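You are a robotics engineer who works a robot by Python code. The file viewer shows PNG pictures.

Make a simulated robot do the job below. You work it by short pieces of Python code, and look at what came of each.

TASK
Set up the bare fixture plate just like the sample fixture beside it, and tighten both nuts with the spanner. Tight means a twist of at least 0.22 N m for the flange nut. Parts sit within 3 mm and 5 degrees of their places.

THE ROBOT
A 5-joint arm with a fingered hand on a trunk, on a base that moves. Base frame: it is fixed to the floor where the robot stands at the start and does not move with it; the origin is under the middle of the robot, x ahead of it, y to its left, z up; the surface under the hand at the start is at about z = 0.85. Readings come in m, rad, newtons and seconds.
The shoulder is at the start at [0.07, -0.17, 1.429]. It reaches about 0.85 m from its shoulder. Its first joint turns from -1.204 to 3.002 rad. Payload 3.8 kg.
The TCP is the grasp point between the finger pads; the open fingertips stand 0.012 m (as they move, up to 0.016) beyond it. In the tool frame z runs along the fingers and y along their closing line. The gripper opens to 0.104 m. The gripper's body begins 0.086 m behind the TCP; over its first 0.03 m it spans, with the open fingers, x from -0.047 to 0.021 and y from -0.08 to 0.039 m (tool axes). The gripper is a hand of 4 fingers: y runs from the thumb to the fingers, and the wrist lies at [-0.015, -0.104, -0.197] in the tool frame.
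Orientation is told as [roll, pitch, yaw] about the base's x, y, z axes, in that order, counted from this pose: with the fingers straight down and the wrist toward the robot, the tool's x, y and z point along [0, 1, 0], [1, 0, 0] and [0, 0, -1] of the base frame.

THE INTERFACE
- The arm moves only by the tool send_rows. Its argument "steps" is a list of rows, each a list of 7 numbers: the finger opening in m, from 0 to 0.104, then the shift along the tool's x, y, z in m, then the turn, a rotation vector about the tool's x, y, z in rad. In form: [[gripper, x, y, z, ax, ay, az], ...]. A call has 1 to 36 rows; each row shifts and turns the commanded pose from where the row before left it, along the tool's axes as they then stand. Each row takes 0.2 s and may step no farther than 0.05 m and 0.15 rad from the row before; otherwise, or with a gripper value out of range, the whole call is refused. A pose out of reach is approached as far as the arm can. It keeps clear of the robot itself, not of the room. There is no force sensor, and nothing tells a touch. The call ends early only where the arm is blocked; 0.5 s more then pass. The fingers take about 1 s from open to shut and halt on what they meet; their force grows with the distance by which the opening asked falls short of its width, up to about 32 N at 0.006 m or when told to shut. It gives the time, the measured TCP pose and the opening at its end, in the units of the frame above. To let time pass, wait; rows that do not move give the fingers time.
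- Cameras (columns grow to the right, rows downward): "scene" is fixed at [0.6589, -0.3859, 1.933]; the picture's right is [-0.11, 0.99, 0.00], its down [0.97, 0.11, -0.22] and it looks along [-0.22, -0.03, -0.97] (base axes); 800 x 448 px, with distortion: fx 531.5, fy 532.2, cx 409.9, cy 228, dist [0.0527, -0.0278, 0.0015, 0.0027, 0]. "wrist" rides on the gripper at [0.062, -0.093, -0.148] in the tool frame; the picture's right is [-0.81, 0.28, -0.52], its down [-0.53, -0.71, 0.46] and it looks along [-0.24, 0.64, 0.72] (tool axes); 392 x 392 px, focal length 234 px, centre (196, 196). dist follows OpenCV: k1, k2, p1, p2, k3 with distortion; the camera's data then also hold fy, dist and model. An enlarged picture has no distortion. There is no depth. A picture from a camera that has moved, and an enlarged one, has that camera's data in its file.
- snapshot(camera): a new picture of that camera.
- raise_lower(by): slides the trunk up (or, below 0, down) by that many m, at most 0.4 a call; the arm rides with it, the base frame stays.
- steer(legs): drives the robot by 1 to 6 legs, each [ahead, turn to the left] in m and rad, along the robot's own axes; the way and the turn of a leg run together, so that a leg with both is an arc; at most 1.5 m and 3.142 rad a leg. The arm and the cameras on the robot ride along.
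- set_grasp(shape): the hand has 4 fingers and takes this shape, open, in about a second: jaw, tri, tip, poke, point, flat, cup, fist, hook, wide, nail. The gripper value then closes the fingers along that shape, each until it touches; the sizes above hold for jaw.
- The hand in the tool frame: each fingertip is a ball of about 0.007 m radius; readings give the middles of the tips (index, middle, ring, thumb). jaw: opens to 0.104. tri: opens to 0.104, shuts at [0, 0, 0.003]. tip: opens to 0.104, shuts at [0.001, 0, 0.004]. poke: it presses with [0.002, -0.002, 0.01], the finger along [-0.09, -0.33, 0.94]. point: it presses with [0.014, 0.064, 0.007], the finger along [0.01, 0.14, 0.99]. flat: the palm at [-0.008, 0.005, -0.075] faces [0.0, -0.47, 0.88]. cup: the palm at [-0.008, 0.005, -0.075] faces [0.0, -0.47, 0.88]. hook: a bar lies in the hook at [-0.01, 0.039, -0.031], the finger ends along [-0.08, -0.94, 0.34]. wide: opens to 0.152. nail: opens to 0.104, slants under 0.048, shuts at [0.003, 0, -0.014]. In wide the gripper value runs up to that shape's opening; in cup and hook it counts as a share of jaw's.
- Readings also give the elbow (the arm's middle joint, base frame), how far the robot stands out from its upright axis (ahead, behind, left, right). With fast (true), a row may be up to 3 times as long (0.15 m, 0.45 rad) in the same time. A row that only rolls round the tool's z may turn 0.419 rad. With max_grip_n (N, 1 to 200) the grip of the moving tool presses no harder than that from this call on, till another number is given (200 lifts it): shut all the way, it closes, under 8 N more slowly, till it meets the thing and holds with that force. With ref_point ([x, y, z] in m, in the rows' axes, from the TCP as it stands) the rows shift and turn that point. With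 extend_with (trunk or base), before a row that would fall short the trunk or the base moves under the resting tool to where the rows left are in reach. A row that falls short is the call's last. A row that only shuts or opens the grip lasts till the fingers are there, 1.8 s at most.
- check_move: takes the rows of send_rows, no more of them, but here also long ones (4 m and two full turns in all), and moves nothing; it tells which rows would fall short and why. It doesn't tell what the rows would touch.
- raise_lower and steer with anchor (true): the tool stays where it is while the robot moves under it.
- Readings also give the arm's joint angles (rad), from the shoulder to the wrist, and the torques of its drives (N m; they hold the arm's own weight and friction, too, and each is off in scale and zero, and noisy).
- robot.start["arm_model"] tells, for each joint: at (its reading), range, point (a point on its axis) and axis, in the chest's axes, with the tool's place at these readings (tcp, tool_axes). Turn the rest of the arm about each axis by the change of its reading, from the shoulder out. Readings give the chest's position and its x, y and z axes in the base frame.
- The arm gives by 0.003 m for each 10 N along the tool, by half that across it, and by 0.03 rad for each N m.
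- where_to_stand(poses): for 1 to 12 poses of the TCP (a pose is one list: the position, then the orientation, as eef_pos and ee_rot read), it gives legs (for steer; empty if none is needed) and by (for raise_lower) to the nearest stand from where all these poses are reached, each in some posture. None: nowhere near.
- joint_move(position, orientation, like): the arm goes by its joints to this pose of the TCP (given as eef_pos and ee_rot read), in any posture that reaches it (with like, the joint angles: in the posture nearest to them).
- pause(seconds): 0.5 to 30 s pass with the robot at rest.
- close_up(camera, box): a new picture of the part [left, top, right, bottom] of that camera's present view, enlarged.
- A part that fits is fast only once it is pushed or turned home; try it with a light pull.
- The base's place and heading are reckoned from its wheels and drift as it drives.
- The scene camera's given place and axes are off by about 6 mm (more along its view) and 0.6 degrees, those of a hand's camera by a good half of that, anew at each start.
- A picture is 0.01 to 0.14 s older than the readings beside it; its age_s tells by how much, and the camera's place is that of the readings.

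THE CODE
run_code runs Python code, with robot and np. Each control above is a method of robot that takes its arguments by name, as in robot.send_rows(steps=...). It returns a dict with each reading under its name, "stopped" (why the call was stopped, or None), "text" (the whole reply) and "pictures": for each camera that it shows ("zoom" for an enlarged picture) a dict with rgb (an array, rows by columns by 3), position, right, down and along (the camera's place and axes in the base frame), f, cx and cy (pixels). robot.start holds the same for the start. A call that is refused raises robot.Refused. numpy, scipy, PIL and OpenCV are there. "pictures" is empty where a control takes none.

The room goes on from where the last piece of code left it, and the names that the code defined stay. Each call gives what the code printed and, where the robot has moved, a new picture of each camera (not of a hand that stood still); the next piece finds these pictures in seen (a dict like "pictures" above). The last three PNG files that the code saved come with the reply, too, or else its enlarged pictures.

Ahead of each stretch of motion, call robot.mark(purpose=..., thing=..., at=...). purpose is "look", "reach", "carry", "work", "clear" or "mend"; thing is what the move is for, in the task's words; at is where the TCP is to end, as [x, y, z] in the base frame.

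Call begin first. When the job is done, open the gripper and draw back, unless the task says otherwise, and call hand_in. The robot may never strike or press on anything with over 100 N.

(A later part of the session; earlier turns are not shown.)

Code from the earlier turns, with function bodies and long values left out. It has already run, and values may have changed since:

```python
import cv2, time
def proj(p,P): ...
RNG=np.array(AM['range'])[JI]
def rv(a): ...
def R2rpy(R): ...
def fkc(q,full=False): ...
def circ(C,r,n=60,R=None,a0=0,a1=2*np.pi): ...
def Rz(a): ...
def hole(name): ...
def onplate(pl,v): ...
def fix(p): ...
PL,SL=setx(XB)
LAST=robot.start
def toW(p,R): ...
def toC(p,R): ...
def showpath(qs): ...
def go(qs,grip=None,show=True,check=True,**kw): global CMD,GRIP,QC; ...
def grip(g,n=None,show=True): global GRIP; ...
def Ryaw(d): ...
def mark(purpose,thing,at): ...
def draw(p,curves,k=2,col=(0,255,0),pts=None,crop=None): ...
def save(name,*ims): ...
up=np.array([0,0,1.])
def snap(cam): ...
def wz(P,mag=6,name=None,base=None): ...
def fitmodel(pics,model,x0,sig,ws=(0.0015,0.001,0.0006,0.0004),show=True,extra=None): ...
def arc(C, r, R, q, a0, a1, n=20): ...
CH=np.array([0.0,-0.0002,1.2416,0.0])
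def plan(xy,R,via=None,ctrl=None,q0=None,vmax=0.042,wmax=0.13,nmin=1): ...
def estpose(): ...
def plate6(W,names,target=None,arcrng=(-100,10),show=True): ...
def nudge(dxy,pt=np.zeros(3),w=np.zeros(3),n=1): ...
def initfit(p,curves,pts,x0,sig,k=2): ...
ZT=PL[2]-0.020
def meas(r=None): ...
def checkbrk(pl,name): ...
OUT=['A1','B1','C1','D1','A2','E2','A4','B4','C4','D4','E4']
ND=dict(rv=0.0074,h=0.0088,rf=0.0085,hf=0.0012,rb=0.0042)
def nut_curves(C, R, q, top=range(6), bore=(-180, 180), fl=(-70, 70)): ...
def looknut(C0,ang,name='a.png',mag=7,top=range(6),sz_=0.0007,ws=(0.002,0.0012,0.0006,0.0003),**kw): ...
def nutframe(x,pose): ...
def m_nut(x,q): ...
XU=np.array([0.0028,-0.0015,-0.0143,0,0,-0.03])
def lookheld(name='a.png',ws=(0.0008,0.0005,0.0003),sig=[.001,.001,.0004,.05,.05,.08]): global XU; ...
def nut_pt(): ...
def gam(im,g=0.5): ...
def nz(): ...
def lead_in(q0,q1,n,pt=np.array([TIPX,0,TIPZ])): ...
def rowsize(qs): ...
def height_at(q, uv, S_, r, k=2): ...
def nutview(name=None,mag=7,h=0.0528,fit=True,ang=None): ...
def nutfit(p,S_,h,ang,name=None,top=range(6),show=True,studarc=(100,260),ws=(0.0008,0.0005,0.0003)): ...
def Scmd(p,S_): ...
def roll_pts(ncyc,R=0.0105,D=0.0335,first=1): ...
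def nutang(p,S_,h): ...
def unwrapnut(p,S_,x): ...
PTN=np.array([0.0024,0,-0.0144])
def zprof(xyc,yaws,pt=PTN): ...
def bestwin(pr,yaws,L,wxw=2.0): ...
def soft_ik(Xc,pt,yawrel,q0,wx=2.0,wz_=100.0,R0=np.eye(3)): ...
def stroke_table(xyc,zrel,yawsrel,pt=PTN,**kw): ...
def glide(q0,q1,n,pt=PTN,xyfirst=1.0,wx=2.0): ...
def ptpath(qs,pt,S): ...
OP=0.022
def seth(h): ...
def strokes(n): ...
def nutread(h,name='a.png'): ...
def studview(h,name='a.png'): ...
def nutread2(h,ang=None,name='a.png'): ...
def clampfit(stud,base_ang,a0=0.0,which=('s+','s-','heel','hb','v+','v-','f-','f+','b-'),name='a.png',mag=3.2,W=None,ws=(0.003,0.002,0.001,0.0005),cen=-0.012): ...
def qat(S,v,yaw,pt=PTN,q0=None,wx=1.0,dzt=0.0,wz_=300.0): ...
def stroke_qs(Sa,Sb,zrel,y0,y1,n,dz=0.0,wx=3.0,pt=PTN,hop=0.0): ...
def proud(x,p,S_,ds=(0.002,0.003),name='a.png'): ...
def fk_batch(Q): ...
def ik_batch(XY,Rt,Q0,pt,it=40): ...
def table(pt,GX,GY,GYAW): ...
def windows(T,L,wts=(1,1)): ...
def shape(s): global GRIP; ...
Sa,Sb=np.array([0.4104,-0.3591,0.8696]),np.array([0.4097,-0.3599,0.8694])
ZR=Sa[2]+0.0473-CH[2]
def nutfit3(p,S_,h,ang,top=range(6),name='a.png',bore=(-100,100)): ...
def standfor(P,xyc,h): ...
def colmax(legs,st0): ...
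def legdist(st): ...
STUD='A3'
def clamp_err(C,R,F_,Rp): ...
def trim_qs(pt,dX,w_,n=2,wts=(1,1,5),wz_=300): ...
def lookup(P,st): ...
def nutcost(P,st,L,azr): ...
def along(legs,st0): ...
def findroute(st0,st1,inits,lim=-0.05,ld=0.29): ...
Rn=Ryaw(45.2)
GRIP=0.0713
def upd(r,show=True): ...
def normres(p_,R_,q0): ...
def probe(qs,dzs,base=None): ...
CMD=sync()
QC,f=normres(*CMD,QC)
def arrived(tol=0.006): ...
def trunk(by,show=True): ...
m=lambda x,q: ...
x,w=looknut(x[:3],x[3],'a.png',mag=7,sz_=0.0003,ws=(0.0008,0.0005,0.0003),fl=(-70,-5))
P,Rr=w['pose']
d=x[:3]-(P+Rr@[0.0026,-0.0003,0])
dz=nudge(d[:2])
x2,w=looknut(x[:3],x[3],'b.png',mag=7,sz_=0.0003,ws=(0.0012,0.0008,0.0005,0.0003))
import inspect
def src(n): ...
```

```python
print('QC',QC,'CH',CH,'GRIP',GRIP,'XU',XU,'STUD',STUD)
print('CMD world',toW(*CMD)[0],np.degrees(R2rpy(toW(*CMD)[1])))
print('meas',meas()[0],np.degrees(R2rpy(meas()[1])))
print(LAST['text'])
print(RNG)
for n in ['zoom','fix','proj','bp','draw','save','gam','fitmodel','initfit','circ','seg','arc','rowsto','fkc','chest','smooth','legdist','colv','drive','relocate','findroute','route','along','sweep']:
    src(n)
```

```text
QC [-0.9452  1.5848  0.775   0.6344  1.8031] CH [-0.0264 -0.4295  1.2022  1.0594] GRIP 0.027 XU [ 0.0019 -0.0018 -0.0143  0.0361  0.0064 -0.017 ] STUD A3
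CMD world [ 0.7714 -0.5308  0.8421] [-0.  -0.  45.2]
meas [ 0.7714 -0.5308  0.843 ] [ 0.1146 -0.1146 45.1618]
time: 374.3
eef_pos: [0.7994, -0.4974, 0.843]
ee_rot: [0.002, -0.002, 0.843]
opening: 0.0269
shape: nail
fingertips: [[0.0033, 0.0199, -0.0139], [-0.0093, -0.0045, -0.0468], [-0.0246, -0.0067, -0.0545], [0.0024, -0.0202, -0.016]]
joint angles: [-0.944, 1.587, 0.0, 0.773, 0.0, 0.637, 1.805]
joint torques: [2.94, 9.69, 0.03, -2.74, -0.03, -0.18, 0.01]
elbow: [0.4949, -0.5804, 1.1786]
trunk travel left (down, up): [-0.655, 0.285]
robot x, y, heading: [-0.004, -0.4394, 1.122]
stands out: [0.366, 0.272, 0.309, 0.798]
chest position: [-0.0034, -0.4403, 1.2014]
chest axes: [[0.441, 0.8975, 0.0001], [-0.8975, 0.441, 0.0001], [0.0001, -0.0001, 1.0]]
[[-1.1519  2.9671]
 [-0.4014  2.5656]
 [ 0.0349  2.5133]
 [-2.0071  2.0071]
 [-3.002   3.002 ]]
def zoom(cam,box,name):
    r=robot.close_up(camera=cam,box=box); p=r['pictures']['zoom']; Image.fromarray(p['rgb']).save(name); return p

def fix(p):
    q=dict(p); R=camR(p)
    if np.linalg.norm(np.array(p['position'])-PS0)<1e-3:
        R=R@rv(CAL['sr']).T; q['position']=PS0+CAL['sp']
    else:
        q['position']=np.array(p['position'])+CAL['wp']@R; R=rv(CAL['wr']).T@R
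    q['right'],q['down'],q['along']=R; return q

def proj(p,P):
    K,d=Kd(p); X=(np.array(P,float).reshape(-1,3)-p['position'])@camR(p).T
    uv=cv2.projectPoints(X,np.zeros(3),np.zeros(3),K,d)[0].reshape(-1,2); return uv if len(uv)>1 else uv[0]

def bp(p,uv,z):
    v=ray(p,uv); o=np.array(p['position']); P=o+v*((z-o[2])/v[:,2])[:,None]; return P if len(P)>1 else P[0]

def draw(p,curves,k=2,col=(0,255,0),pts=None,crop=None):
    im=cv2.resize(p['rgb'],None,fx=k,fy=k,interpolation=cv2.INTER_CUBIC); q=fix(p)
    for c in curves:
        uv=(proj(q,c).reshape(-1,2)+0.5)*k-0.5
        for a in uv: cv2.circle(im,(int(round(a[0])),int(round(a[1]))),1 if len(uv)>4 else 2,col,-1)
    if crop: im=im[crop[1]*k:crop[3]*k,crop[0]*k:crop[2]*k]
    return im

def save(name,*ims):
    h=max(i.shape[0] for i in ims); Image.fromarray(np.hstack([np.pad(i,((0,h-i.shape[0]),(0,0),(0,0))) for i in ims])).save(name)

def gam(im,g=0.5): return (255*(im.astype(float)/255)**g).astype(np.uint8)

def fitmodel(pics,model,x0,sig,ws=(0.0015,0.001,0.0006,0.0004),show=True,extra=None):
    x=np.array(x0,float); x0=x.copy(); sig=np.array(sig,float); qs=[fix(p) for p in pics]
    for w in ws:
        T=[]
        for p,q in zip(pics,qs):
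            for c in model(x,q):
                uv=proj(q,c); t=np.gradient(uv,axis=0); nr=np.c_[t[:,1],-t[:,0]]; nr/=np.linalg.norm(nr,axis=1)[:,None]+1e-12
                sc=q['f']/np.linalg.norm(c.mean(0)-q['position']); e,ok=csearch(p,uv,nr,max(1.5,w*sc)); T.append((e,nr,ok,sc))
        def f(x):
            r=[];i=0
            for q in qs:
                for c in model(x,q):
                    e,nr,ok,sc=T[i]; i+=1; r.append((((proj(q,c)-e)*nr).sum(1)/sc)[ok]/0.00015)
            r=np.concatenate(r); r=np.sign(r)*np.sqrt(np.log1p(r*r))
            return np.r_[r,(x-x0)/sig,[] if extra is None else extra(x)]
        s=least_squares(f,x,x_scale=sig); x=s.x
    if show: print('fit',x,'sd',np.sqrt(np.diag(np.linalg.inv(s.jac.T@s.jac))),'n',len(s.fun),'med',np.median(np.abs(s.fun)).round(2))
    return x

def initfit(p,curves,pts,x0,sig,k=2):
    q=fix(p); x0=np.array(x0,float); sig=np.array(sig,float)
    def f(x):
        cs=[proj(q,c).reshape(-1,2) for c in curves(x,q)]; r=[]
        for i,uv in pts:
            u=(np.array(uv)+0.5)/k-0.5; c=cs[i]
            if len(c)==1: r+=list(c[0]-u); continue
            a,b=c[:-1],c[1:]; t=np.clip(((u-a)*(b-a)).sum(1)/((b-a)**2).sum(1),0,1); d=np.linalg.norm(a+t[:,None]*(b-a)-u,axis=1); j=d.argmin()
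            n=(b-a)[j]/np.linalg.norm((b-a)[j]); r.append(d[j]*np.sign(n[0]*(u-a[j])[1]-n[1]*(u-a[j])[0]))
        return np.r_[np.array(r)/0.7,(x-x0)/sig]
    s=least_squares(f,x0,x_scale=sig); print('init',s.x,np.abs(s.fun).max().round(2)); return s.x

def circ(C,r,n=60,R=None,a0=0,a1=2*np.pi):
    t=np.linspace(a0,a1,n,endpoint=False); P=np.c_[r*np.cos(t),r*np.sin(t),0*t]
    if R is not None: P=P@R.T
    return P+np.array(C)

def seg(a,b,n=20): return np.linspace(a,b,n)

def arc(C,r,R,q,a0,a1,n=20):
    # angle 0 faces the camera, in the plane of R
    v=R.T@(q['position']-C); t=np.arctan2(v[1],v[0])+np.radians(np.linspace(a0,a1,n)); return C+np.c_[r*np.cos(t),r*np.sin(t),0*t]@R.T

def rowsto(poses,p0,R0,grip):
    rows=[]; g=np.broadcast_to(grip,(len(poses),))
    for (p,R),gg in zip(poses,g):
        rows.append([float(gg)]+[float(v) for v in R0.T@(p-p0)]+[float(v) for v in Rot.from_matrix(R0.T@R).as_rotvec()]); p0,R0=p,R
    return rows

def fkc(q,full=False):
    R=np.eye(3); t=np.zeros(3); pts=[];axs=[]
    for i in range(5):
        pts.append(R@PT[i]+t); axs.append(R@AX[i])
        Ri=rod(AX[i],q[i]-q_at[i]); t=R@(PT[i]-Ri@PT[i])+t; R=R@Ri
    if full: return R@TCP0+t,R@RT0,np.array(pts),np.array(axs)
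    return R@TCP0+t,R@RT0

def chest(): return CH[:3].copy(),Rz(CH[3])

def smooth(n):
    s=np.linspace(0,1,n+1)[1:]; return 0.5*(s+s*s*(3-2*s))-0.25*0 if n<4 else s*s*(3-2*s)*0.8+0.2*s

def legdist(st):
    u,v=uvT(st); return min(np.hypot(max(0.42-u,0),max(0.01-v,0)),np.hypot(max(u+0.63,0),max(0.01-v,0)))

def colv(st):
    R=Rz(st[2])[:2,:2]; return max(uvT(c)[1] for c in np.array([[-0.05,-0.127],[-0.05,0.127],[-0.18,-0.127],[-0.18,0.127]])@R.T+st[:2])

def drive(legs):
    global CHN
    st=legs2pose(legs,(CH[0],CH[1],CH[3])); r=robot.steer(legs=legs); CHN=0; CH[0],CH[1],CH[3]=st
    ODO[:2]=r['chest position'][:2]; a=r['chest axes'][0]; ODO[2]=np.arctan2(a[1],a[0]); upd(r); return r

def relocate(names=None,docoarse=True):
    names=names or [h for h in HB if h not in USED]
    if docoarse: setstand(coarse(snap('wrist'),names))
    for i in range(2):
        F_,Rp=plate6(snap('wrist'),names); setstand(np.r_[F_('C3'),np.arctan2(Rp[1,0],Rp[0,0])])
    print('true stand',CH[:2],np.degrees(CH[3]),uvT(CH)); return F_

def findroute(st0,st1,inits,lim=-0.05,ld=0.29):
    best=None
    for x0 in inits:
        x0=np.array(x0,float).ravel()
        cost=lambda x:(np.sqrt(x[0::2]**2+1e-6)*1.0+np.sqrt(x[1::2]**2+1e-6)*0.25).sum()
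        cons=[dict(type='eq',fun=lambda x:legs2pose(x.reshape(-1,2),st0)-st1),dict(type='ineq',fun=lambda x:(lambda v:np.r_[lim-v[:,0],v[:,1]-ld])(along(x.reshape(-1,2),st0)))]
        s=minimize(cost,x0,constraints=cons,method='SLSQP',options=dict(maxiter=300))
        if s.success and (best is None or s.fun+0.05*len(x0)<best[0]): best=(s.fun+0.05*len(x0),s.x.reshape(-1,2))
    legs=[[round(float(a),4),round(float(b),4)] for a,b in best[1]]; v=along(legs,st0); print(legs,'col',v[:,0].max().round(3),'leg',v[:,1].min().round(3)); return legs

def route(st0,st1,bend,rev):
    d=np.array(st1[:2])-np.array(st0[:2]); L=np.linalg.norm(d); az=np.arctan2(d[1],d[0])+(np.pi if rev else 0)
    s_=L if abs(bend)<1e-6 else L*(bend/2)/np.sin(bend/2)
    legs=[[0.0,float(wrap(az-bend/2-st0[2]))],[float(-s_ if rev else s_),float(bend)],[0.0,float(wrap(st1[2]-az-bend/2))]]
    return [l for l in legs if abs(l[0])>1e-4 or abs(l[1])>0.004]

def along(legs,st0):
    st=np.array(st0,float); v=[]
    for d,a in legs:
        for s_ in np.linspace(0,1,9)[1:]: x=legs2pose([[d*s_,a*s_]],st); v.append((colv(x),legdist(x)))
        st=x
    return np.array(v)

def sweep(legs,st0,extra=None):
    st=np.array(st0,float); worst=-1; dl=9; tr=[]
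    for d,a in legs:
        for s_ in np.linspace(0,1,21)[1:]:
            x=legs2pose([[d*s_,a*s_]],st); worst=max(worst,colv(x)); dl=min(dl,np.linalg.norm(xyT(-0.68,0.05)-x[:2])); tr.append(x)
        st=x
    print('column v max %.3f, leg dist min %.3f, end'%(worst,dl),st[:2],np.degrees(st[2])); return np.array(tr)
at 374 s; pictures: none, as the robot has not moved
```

```python
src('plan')
mark('reach','second flange nut',[0.7994,-0.4974,0.843])
r=grip(0,5)
print(r['opening'])
W=snap('wrist'); P,R=meas(); w=wz(P+R@np.array([0.003,0,-0.012]),6,base=W); save('a.png',cv2.resize(gam(w['rgb'],0.7),None,fx=2,fy=2))
```

```text
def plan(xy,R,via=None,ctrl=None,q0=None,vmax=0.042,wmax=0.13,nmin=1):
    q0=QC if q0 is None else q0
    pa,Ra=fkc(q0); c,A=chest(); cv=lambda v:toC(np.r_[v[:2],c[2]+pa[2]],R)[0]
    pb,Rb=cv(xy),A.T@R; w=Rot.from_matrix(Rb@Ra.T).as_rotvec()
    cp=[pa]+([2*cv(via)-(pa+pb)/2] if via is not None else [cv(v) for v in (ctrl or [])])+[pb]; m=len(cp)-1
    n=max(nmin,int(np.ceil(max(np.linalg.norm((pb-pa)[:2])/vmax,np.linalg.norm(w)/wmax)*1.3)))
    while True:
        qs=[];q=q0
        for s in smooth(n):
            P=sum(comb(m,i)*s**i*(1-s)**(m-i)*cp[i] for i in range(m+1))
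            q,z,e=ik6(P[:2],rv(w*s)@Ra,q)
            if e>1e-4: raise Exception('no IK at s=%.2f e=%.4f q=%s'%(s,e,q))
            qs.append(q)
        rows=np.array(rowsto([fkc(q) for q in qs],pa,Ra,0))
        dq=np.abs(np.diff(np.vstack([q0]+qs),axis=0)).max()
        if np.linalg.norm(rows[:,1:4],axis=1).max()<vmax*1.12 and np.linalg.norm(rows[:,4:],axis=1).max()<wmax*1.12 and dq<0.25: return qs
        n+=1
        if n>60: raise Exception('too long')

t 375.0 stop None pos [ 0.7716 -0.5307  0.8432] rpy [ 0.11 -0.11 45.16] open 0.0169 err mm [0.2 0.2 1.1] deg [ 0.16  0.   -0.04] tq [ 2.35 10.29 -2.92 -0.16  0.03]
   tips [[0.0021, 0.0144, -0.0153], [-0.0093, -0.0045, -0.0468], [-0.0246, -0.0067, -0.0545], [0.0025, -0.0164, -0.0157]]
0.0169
at 375 s; pictures: scene, wrist, a.png
```

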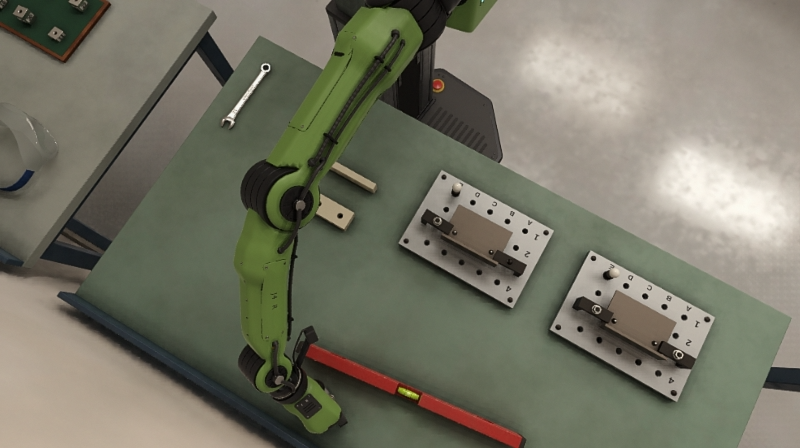

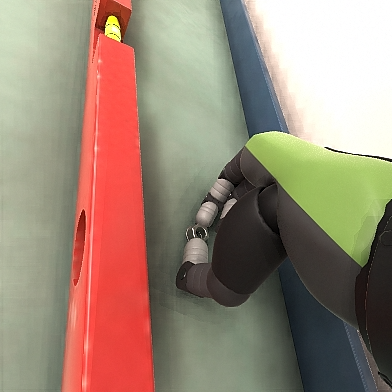

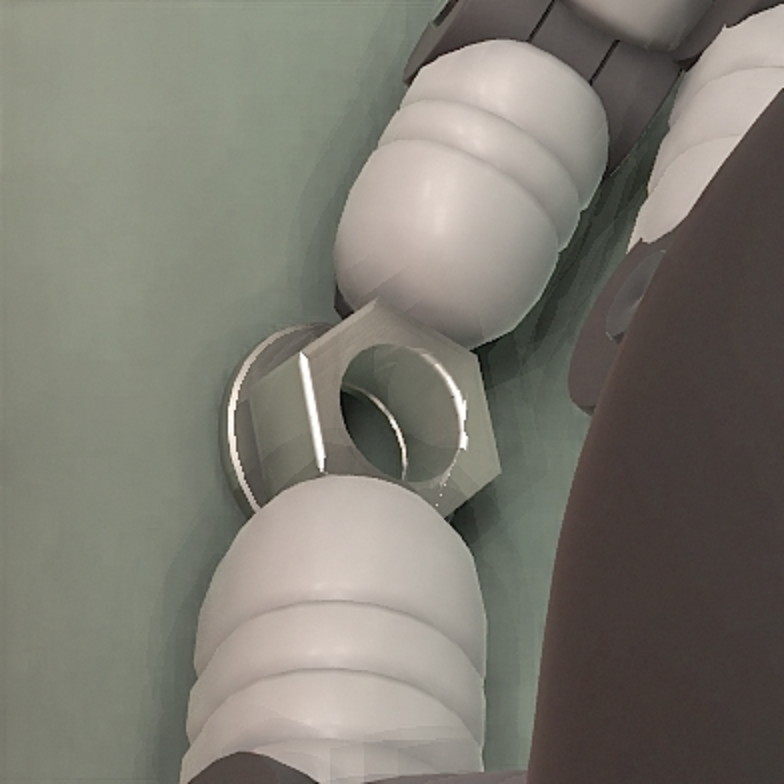

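```python
XU=np.array([0.003,-0.001,-0.0148,0,0,0])
SA=onplate(PL,hole('A3')); print(SA)
for yaw in (184,172):
    R=Ryaw(yaw); xy=(SA-R@PTN)[:2]
    for via in (None,[0.66,-0.33]):
        try:
            qs=plan(xy,R,via=via); z=[fkc(q)[0][2] for q in qs]; print(yaw,via,len(qs),np.round(z,3),qs[-1].round(2))
        except Exception as e: print(yaw,via,e)
print(fkc(QC)[0])
pr=zprof(toC(SA,np.eye(3))[0][:2],list(np.arange(126,192,4.)-np.degrees(CH[3])))
for y,a in zip(np.arange(126,192,4.),pr): print(y,a[0].round(2),round(a[1],4),(a[2]*1e3).round(1),round(a[3],5))
print(ZR,Sa,OP)
```

```text
[ 0.4712 -0.2141  0.8698]
184 None 25 [-0.362 -0.365 -0.369 -0.372 -0.376 -0.378 -0.38  -0.381 -0.381 -0.379 -0.377 -0.374 -0.37  -0.366 -0.362 -0.356 -0.351 -0.345 -0.339 -0.332 -0.325 -0.318
 -0.312 -0.307 -0.303] [-1.05  2.51  1.46  1.13  0.51]
184 [0.66, -0.33] 25 [-0.359 -0.358 -0.355 -0.352 -0.348 -0.342 -0.336 -0.329 -0.321 -0.313 -0.305 -0.298 -0.291 -0.287 -0.284 -0.283 -0.283 -0.285 -0.288 -0.292 -0.295 -0.298
 -0.301 -0.302 -0.303] [-1.05  2.51  1.46  1.13  0.51]
172 None 23 [-0.363 -0.367 -0.372 -0.377 -0.381 -0.385 -0.387 -0.388 -0.388 -0.387 -0.384 -0.38  -0.374 -0.368 -0.361 -0.353 -0.343 -0.333 -0.321 -0.31  -0.298 -0.288
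 -0.281] [-0.95  2.43  1.53  1.07  0.69]
172 [0.66, -0.33] 23 [-0.36  -0.359 -0.357 -0.354 -0.351 -0.346 -0.34  -0.334 -0.327 -0.32  -0.313 -0.307 -0.302 -0.297 -0.294 -0.292 -0.29  -0.289 -0.288 -0.286 -0.285 -0.283
 -0.281] [-0.95  2.43  1.53  1.07  0.69]
[ 0.3021 -0.7453 -0.3601]
126.0 [-0.84  2.14  1.78  0.5   1.22] -0.3033 [-2.9  2.5] 0.0
130.0 [-0.84  2.16  1.76  0.56  1.18] -0.2978 [-3.3  2.7] 0.0
134.0 [-0.84  2.18  1.73  0.62  1.14] -0.2923 [-3.8  2.9] 0.0
138.0 [-0.84  2.21  1.71  0.68  1.1 ] -0.2867 [-4.3  3. ] 0.0
142.0 [-0.84  2.23  1.69  0.74  1.06] -0.2813 [-4.9  3. ] 0.0
146.0 [-0.85  2.26  1.67  0.79  1.01] -0.2762 [-5.5  3. ] 0.0
150.0 [-0.86  2.28  1.64  0.84  0.97] -0.2715 [-6.2  3. ] 0.0
154.0 [-0.87  2.31  1.62  0.89  0.92] -0.2677 [-6.8  2.8] 0.0
158.0 [-0.88  2.33  1.6   0.94  0.88] -0.2648 [-7.5  2.6] 0.0
162.0 [-0.89  2.36  1.58  0.98  0.83] -0.2633 [-8.1  2.2] 0.0
166.0 [-0.91  2.39  1.56  1.02  0.77] -0.2633 [-8.6  1.7] 0.0
170.0 [-0.93  2.41  1.54  1.05  0.72] -0.2653 [-8.9  1.1] 0.0
174.0 [-0.96  2.44  1.52  1.08  0.66] -0.2693 [-9.1  0.5] 0.0
178.0 [-0.99  2.47  1.5   1.1   0.6 ] -0.2754 [-9.1 -0.2] 0.0
182.0 [-1.03  2.49  1.47  1.12  0.54] -0.2838 [-8.9 -1. ] 0.0
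186.0 [-1.07  2.52  1.45  1.13  0.48] -0.2942 [-8.6 -1.7] 0.0
190.0 [-1.11  2.55  1.42  1.14  0.42] -0.3065 [-8.1 -2.4] 0.0
-0.3627999999999998 [ 0.4104 -0.3591  0.8696] 0.022
at 375 s; pictures: none, as the robot has not moved
```

```python
mark('carry','second flange nut',[0.499,-0.181,0.907])
r=trunk(0.08); print(r['opening'],r['fingertips'])
C,Rn,W,w=lookheld()
print(XU)
```

```text
t 376.7 stop None pos [ 0.772  -0.529   0.9207] rpy [ 0.17  0.   45.33] open 0.0103 err mm [ 0.6  1.8 -1.4] deg [0.12 0.12 0.13] tq [ 3.14 11.61 -3.74 -0.02  0.12]
0.0103 [[0.0027, 0.0121, -0.0122], [-0.0091, -0.0035, -0.0539], [-0.0243, -0.0058, -0.0612], [0.0035, -0.0149, -0.0152]]
fit [ 0.0029 -0.0013 -0.0146 -0.0531 -0.0584  0.0093] sd [0.0001 0.0002 0.0004 0.02   0.0092 0.013 ] n 73 med 0.37
in hand deg [-3.  -3.3  0.5] axis [-0.0766  0.0016  0.9971] bottom [ 0.7693 -0.5292  0.9281]
[ 0.0029 -0.0013 -0.0146 -0.0531 -0.0584  0.0093]
at 377 s; pictures: scene, wrist, a.png
```

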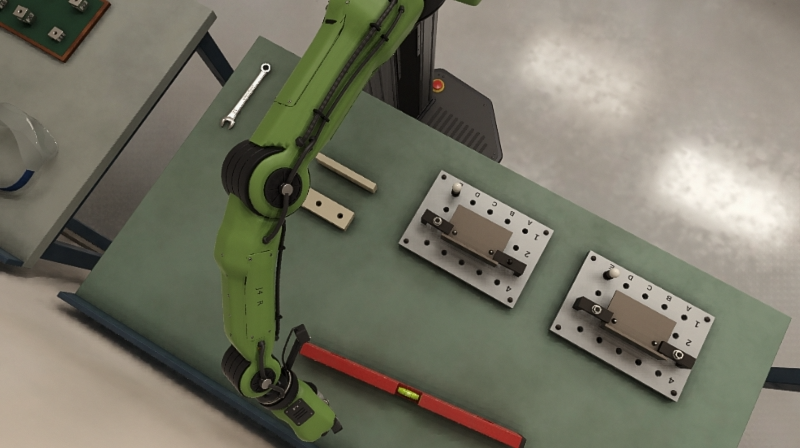

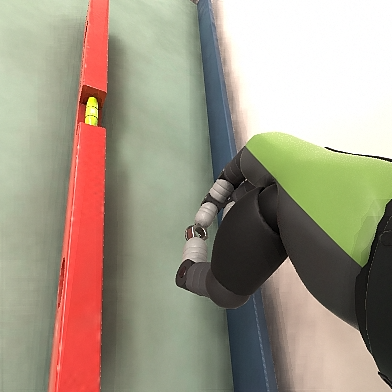

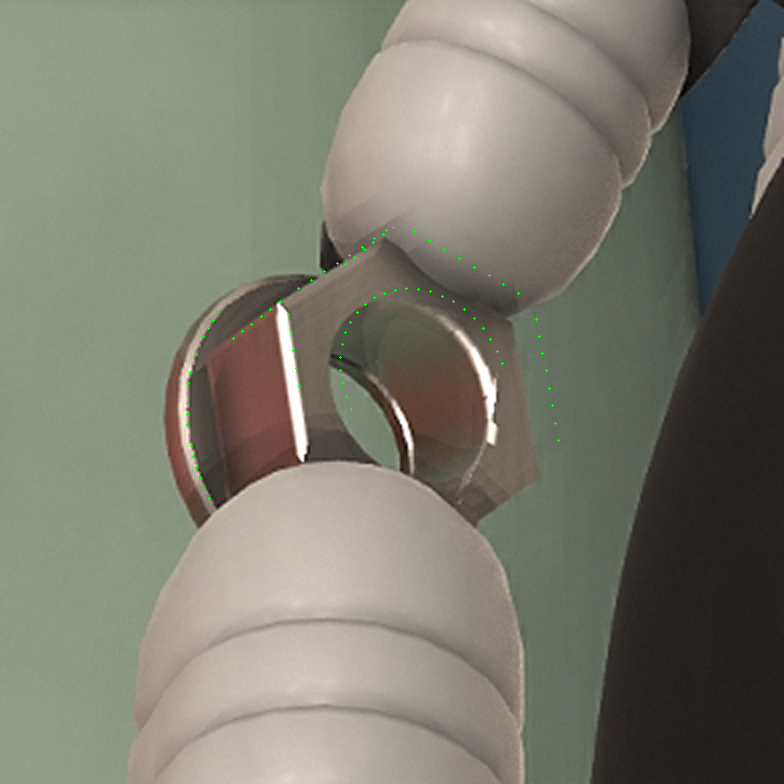

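```python
q=fix(w)
def cv_(x,q):
    C,R=nutframe(x,q['pose']); V=circ(C,ND['rv'],6,R)
    return [V[i:i+1] for i in range(6)]+[circ(C,ND['rb'],60,R),circ(C-ND['h']*R[:,2],ND['rb'],60,R),circ(C-ND['h']*R[:,2],ND['rf'],80,R)]
print([((proj(q,c)+0.5)*2).round() for c in cv_(XU,q)[:6]])
```

```text
[array([286., 297.]), array([310., 459.]), array([452., 540.]), array([562., 458.]), array([534., 302.]), array([399., 223.])]
at 377 s; pictures: none, as the robot has not moved
```

```python
pts=[(0,(283,304)),(1,(303,462)),(3,(540,481)),(4,(513,323)),(5,(386,238)),(6,(392,300)),(6,(497,410)),(6,(331,360)),(6,(450,318)),(7,(410,440)),(7,(380,385)),(8,(165,420)),(8,(200,322)),(8,(195,520)),(8,(280,276))]
XU=initfit(w,cv_,pts,[0.003,-0.001,-0.0148,0,0,0],[.002,.002,.0008,.3,.3,.3])
XU=fitmodel([w],m_nut,XU,[.001,.001,.0004,.05,.05,.08],ws=(0.0003,0.0002)); print(XU[:3]*1e3,np.degrees(XU[3:]))
save('a.png',draw(w,m_nut(XU,q)+cv_(XU,q)[7:]))
```

```text
init [ 0.0026 -0.0012 -0.0131 -0.0554 -0.0107  0.0352] 6.04
fit [ 0.0026 -0.0009 -0.0128 -0.0607 -0.0361  0.0253] sd [0.0001 0.0002 0.0003 0.0155 0.0082 0.0106] n 86 med 0.25
[  2.594   -0.8869 -12.8016] [-3.4755 -2.0679  1.4475]
at 377 s; pictures: a.png
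```

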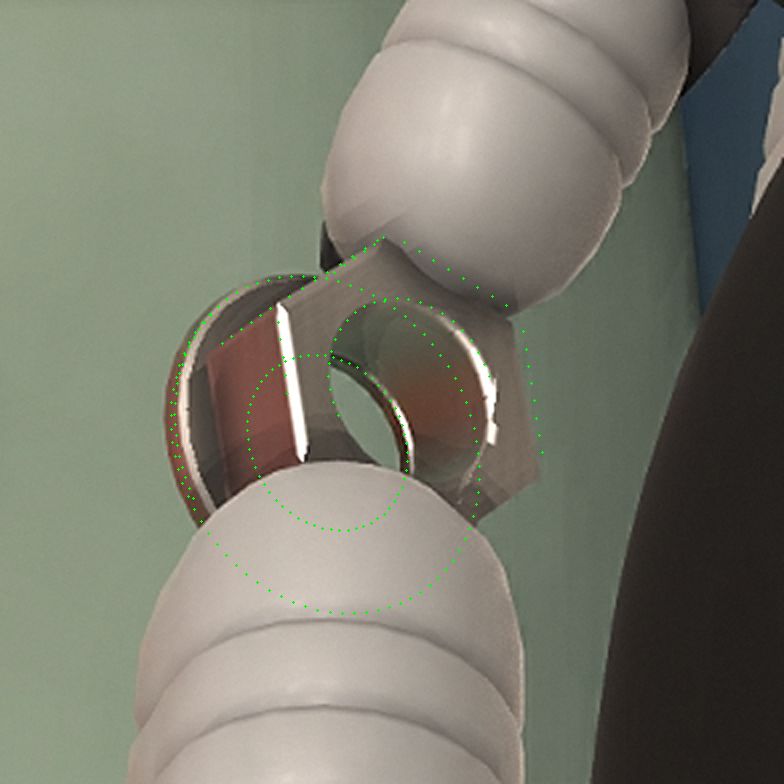

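```python
pt,ax=nut_pt(); print(pt,ax)
# tool orientation: yaw 172, tilt making up for most of the nut's lean in the pinch
Rt=Ryaw(172)@rv(np.radians([1.9,2.0,0])); print('nut axis',np.degrees(np.arccos((Rt@ax)[2])))
xy=(SA-Rt@pt)[:2]
qs=plan(xy,Rt,via=[0.66,-0.33]); showpath(qs[::3]+[qs[-1]]); print(len(qs),fkc(qs[-1])[0],probe(qs,[-0.002,0,0.002]))
```

```text
[ 0.0023 -0.0004 -0.0046] [ 0.0368 -0.0601 -0.9975]
nut axis 1.5527159053962274
   [ 0.769 -0.525  0.923] [-0.   0.  46.9] [-0.94  1.59  0.78  0.64  1.79]
   [ 0.756 -0.485  0.928] [-0.1  0.3 57.7] [-0.93  1.64  0.84  0.7   1.68]
   [ 0.728 -0.425  0.941] [-0.   0.8 75.4] [-0.93  1.73  0.93  0.79  1.52]
   [ 0.686 -0.36   0.96 ] [ 0.2  1.3 97.1] [-0.94  1.86  1.03  0.91  1.34]
   [ 0.631 -0.302  0.975] [  0.7   1.8 120.1] [-0.96  2.01  1.15  1.01  1.15]
   [ 0.571 -0.258  0.981] [  1.2   2.  141.8] [-0.98  2.18  1.29  1.05  0.96]
   [ 0.515 -0.229  0.982] [  1.7   2.  159.5] [-0.99  2.33  1.42  1.05  0.81]
   [ 0.477 -0.214  0.985] [  2.    1.9 170.4] [-0.99  2.44  1.51  1.03  0.72]
   [ 0.471 -0.212  0.986] [  2.    1.9 172. ] [-0.99  2.46  1.52  1.03  0.71]
23 [ 0.4333 -0.3275 -0.2963] ['-2:ok', '0:ok', '2:ok']
at 377 s; pictures: scene, wrist
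```

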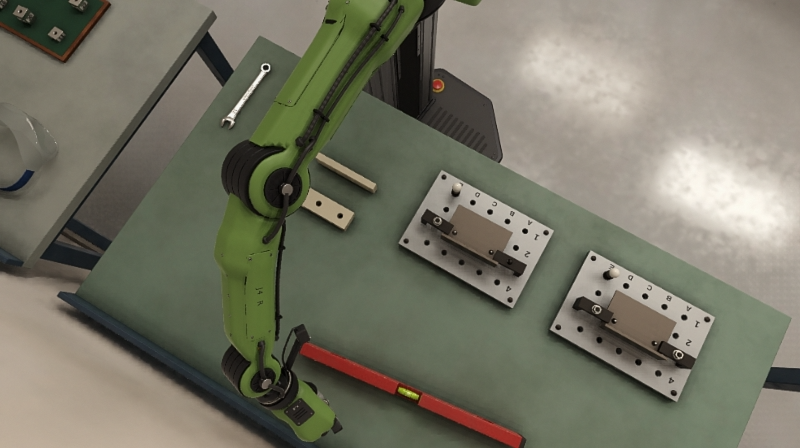

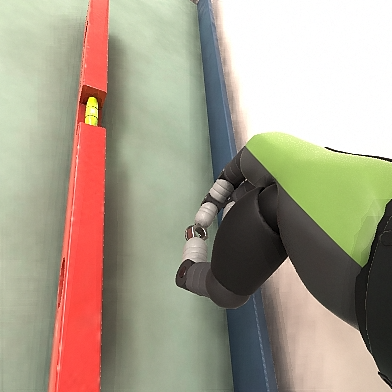

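```python
mark('carry','second flange nut',[0.499,-0.181,0.910])
go(qs,0)
P,R=toW(*CMD); b=P+R@pt; print('nut bottom',b)
trunk(SA[2]+0.061-b[2])
W=snap('wrist'); F_,Rp=plate6(W,OUT); S_=F_('A3'); print(S_,SA)
P,R=estpose(); w=wz(P+R@pt-0.003*up,6,base=W)
x=fitmodel([w],m_nut,XU,[.001,.001,.0004,.05,.05,.08],ws=(0.0005,0.0003,0.0002)); print(x[:3]*1e3,np.degrees(x[3:]))
pg=dict(w); pg['rgb']=gam(w['rgb'],0.6)
save('a.png',draw(pg,m_nut(x,fix(w))+[circ(S_+0.051*up,0.003,20),circ(S_+0.050*up,0.004,20),circ(S_+0.040*up,0.004,20)]))
```

```text
t 381.8 stop None pos [ 0.4709 -0.2104  0.9851] rpy [  1.89   2.06 172.02] open 0.0103 err mm [-0.4  1.5 -0.8] deg [ 0.09 -0.18 -0.01] tq [12.18  4.79 -2.88  0.67  0.02]
nut bottom [ 0.4712 -0.2141  0.9906]
t 383.1 stop None pos [ 0.4733 -0.2109  0.9261] rpy [  1.89   2.06 171.96] open 0.0103 err mm [2.1 1.1 0. ] deg [ 0.09 -0.18 -0.07] tq [12.25  4.69 -2.25  0.45  0.01]
plate6 mm/mrad [ 2.05 -3.12 -0.55  0.06  0.09  0.36] ['A1', 'A4', 'B4', 'C4', 'D4'] rms 0.11
[ 0.4732 -0.2172  0.8692] [ 0.4712 -0.2141  0.8698]
fit [ 0.0026 -0.001  -0.013   0.0255  0.0046  0.0332] sd [0.0001 0.0002 0.0003 0.0143 0.0087 0.0105] n 89 med 0.34
[  2.644   -0.9796 -12.9656] [1.4623 0.2661 1.9012]
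at 383 s; pictures: scene, wrist, a.png
```

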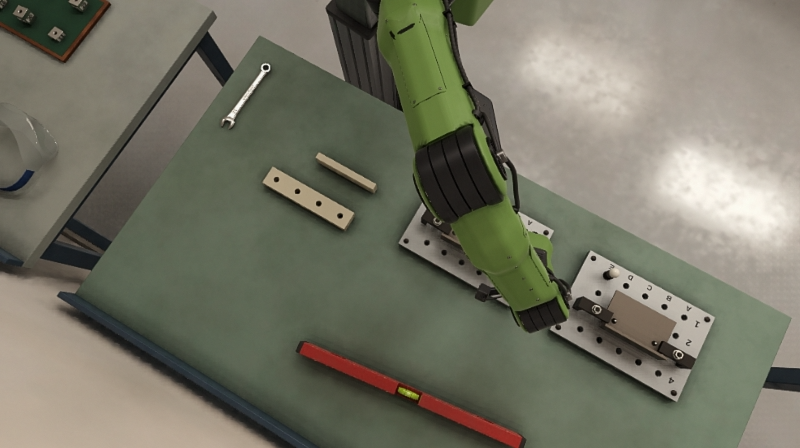

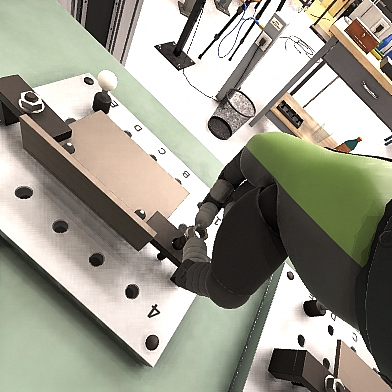

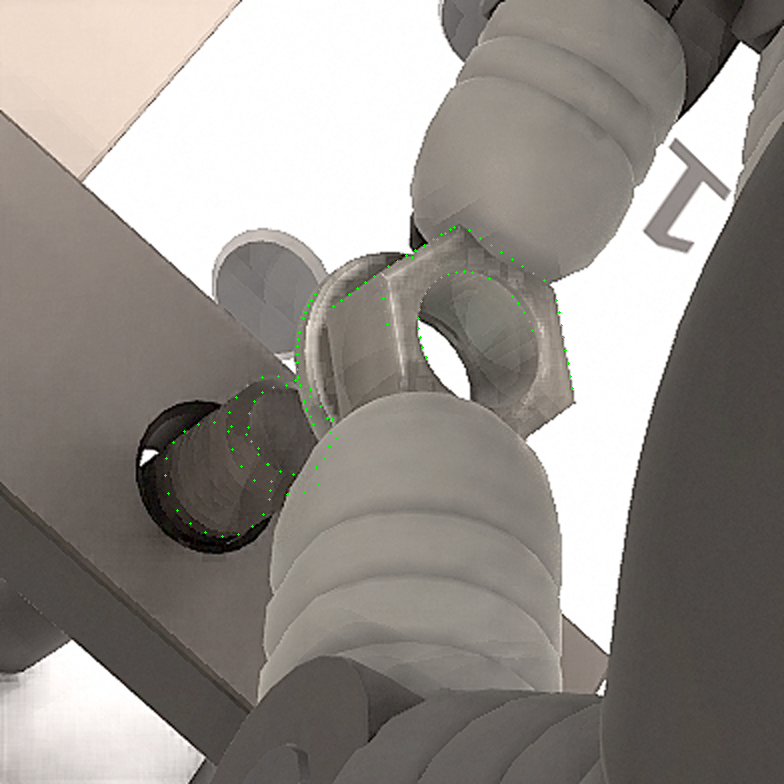

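```python
w8=wz(P+R@pt+0.003*up,10,base=W); pg=dict(w8); pg['rgb']=gam(w8['rgb'],0.7); q=fix(w8)
def m2(x,q):
    C,R_=nutframe(x,q['pose']); Cb=C-ND['h']*R_[:,2]
    return m_nut(x,q)+[arc(Cb,ND['rb'],R_,q,150,205,12)]
x2=fitmodel([pg],m2,x,[.001,.001,.0004,.05,.05,.08],ws=(0.0004,0.0003,0.0002)); print(x2[:3]*1e3,np.degrees(x2[3:]))
C,R_=nutframe(x2,q['pose']); Cb=C-ND['h']*R_[:,2]
save('a.png',draw(pg,m2(x2,q)+[circ(Cb,ND['rb'],30,R_)],k=3)); print(Cb-S_,R_[:,2])
```

```text
fit [ 0.0025 -0.0009 -0.0128 -0.009  -0.0071  0.0271] sd [0.0001 0.0002 0.0003 0.0084 0.0079 0.0106] n 103 med 0.26
[  2.5079  -0.8591 -12.7809] [-0.5163 -0.4089  1.5517]
[-0.0011  0.0032  0.0615] [-0.0232  0.0293  0.9993]
at 383 s; pictures: a.png
```

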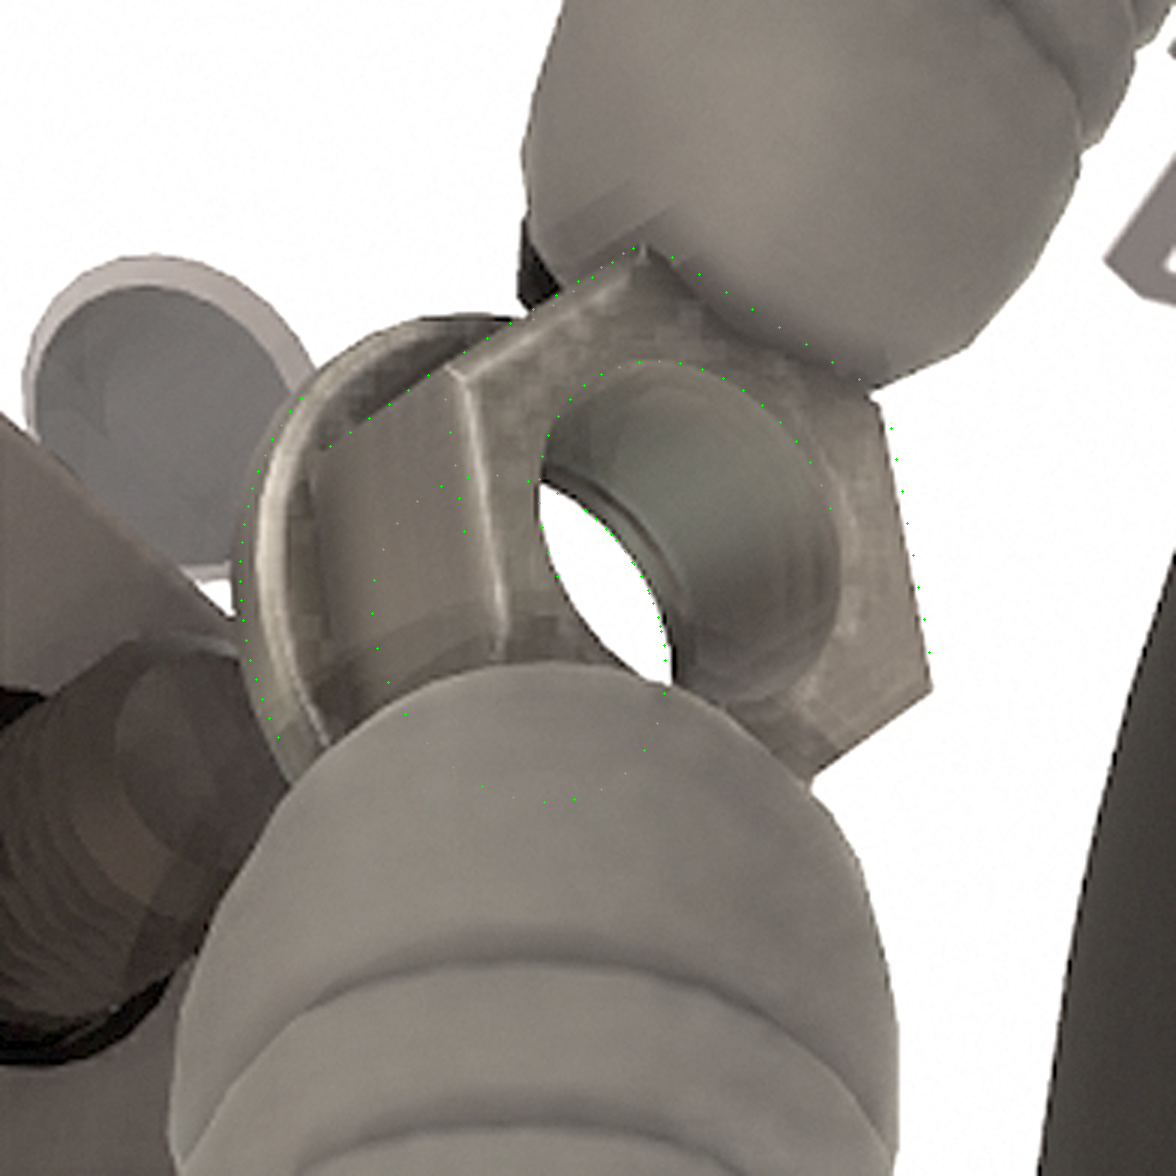

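```python
v=np.array([-0.342,0.529,0.776]); XU=x2.copy(); XU[:3]-=0.00065*v; pt,ax=nut_pt(); print(XU,pt,ax,LAST['fingertips'])
P,R=estpose(); d=S_-(P+R@pt); print('to go',d*1e3)
wfix=np.cross(R@ax*np.sign((R@ax)[2]),up); wt=R.T@wfix; print('tilt fix tool deg',np.degrees(wt))
wt[0]*=0.3
qs=trim_qs(pt,np.r_[d[:2],0],R@wt,n=2)
go(qs,0)
trunk(-0.0085)
def held_vs_stud(name='a.png'):
    W=snap('wrist'); F_,Rp=plate6(W,OUT); S_=F_('A3')
    P,R=estpose(); w=wz(P+R@pt-0.001*up,8,base=W); pg=dict(w); pg['rgb']=gam(w['rgb'],0.6)
    x=fitmodel([pg],m_nut,XU,[.0005,.0005,.0002,.02,.02,.08],ws=(0.0005,0.0003,0.0002),show=False); 
    x[:3]+=v*(XU[2]-x[2])/v[2]
    C,R_=nutframe(x,w['pose']); Cb=C-ND['h']*R_[:,2]
    print('in hand',(x[:3]*1e3).round(2),np.degrees(x[3:]).round(1),'bottom from stud foot mm',((Cb-S_)*1e3).round(2),'axis',R_[:,2].round(3))
    save(name,draw(pg,m_nut(x,fix(w))+[circ(S_+0.051*up,0.003,20),circ(S_+0.040*up,0.004,20)])); return Cb-S_,x,w,S_
dd,x,w,S_=held_vs_stud()
```

```text
[ 0.0027 -0.0012 -0.0133 -0.009  -0.0071  0.0271] [ 0.0027 -0.0011 -0.0051] [ 0.0073 -0.0089 -0.9999] [[0.0027, 0.0121, -0.0122], [-0.0091, -0.0035, -0.0539], [-0.0243, -0.0058, -0.0612], [0.0035, -0.0149, -0.0152]]
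to go [  0.7646  -2.9541 -62.0517]
tilt fix tool deg [-1.5519 -1.4737  0.0019]
trim: left over deg [-0.44  0.05  0.  ] mm [ 0.  0. -0.]
t 383.9 stop None pos [ 0.4729 -0.2143  0.9267] rpy [  0.69   1.32 171.79] open 0.0103 err mm [1.  0.5 0.5] deg [-0.16 -0.3  -0.23] tq [12.87  4.94 -1.89  0.46  0.06]
t 384.6 stop None pos [ 0.4725 -0.2156  0.9172] rpy [  0.69   1.43 171.79] open 0.0103 err mm [ 0.5 -0.8 -0.5] deg [-0.17 -0.41 -0.23] tq [12.05  5.53 -2.52  0.47  0.02]
plate6 mm/mrad [ 1.53 -2.57  0.23 -0.34 -0.18 -1.27] ['A2', 'A4', 'B4', 'C4', 'D4'] rms 0.21
in hand [  2.79  -1.26 -13.29] [0.1 1.4 1.2] bottom from stud foot mm [ 0.   -1.35 52.67] axis [-0.021  0.04   0.999]
at 385 s; pictures: scene, wrist, a.png
```

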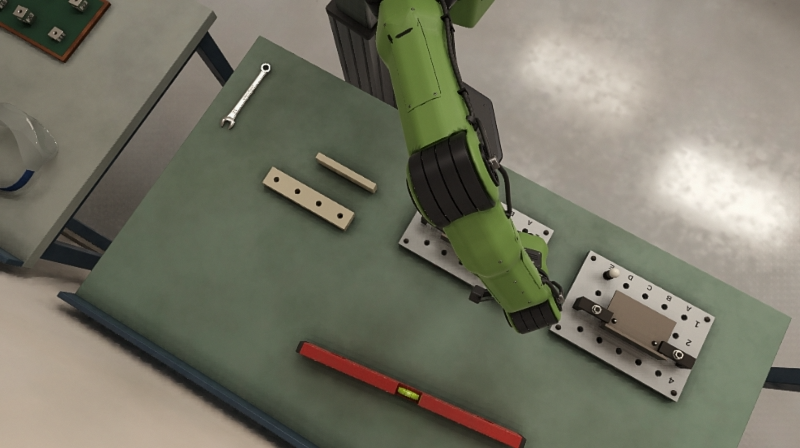

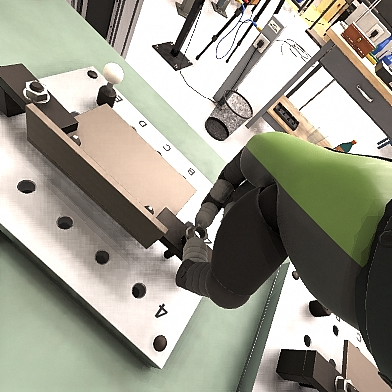

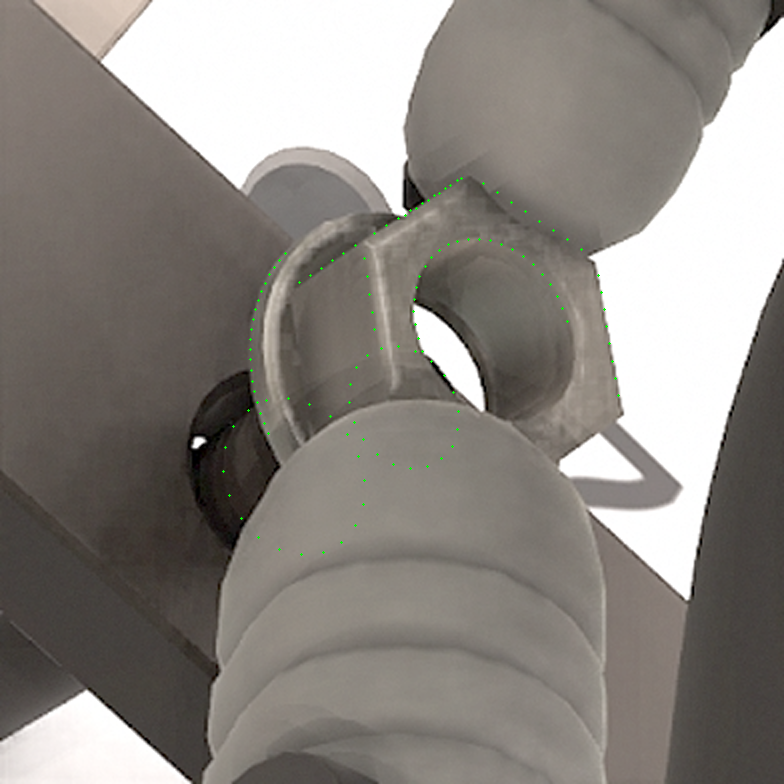

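```python
go(trim_qs(pt,[0.0,0.0011,0],np.zeros(3),n=1),0)
dd,x,w,S_=held_vs_stud()
if np.linalg.norm(dd[:2])<0.0007:
    trunk(-0.005); dd,x,w,S_=held_vs_stud('b.png')
```

```text
trim: left over deg [ 0.28 -0.03 -0.  ] mm [-0. -0.  0.]
t 385.0 stop None pos [ 0.4732 -0.214   0.9172] rpy [  0.69   1.43 171.79] open 0.0103 err mm [ 1.2 -0.3 -0.5] deg [-0.16 -0.13 -0.24] tq [12.61  5.71 -2.12  0.46  0.08]
plate6 mm/mrad [ 1.75 -3.13  0.03 -0.35 -0.13 -0.89] ['A2', 'A4', 'C4', 'D4'] rms 0.26
in hand [  2.8   -1.26 -13.29] [0.2 1.4 1.1] bottom from stud foot mm [ 0.08  0.44 52.87] axis [-0.023  0.04   0.999]
t 385.6 stop None pos [ 0.4724 -0.2133  0.9116] rpy [  0.69   1.43 171.79] open 0.0103 err mm [ 0.4  0.4 -1.1] deg [-0.16 -0.13 -0.24] tq [11.89  5.64 -2.32  0.47  0.  ]
plate6 mm/mrad [ 1.97 -2.47  0.08 -0.46 -0.19 -0.81] ['A2', 'A4', 'B4', 'C4', 'D4'] rms 0.21
in hand [  2.77  -1.22 -13.29] [0.5 1.4 1. ] bottom from stud foot mm [-0.38 -0.01 47.65] axis [-0.028  0.04   0.999]
at 386 s; pictures: scene, wrist, a.png, b.png
```

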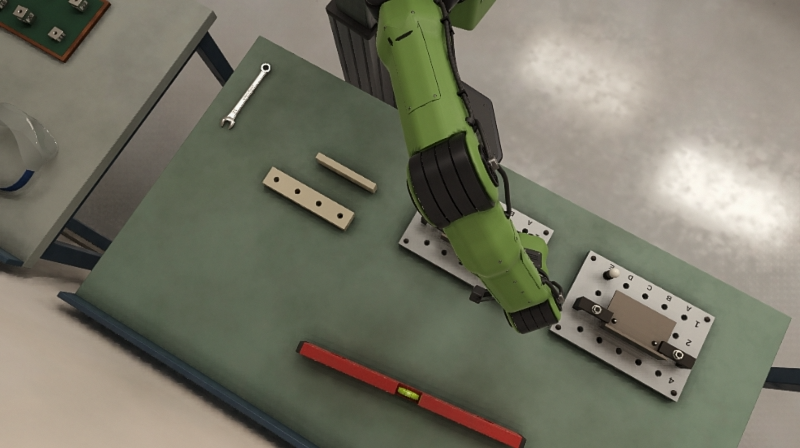

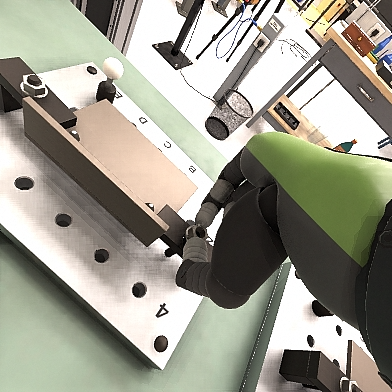

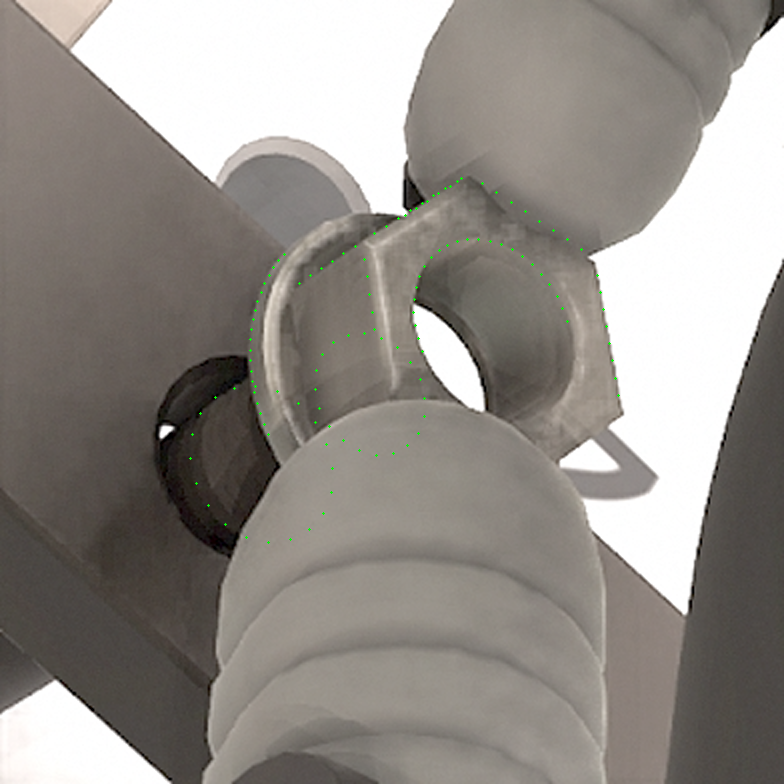

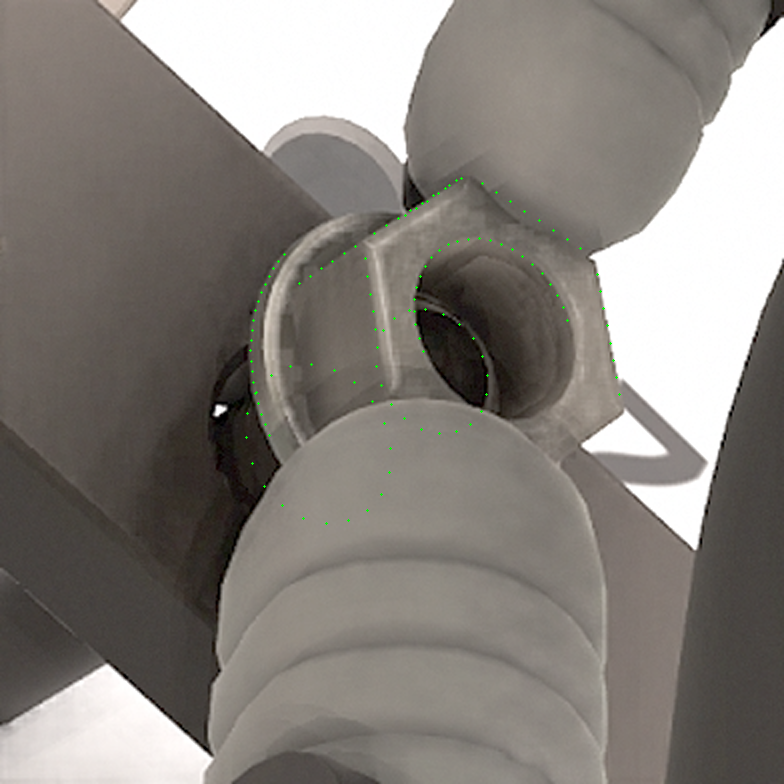

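```python
trunk(-0.0037); dd,x,w,S_=held_vs_stud('b.png')
print(LAST['opening'],LAST['fingertips'])
Sc=Scmd(w,S_); P,R=toW(*CMD); print('Scmd',Sc,'PTN cmd',P+R@PTN-Sc,'nut top cmd',P+R@XU[:3]-Sc,'zrel',(P+R@PTN)[2]-CH[2])
```

```text
t 386.5 stop None pos [ 0.4719 -0.213   0.9086] rpy [  0.69   1.43 171.85] open 0.0103 err mm [-0.   0.6 -0.4] deg [-0.16 -0.13 -0.18] tq [13.15  5.05 -2.66  0.68  0.04]
plate6 mm/mrad [ 2.23 -2.51  0.27 -0.08  0.01 -0.64] ['A4', 'B4', 'C4', 'D4'] rms 0.21
in hand [  2.82  -1.87 -13.29] [-0.7 -0.4 -0.7] bottom from stud foot mm [-0.26  0.24 43.96] axis [-0.011  0.006  1.   ]
0.0103 [[0.0027, 0.0121, -0.0122], [-0.0091, -0.0035, -0.0539], [-0.0243, -0.0058, -0.0612], [0.0035, -0.0149, -0.0152]]
Scmd [ 0.4735 -0.2169  0.8701] PTN cmd [-0.0022  0.001   0.0532] nut top cmd [-0.001   0.0005  0.0521] zrel -0.2817724589112788
at 386 s; pictures: scene, wrist, b.png
```

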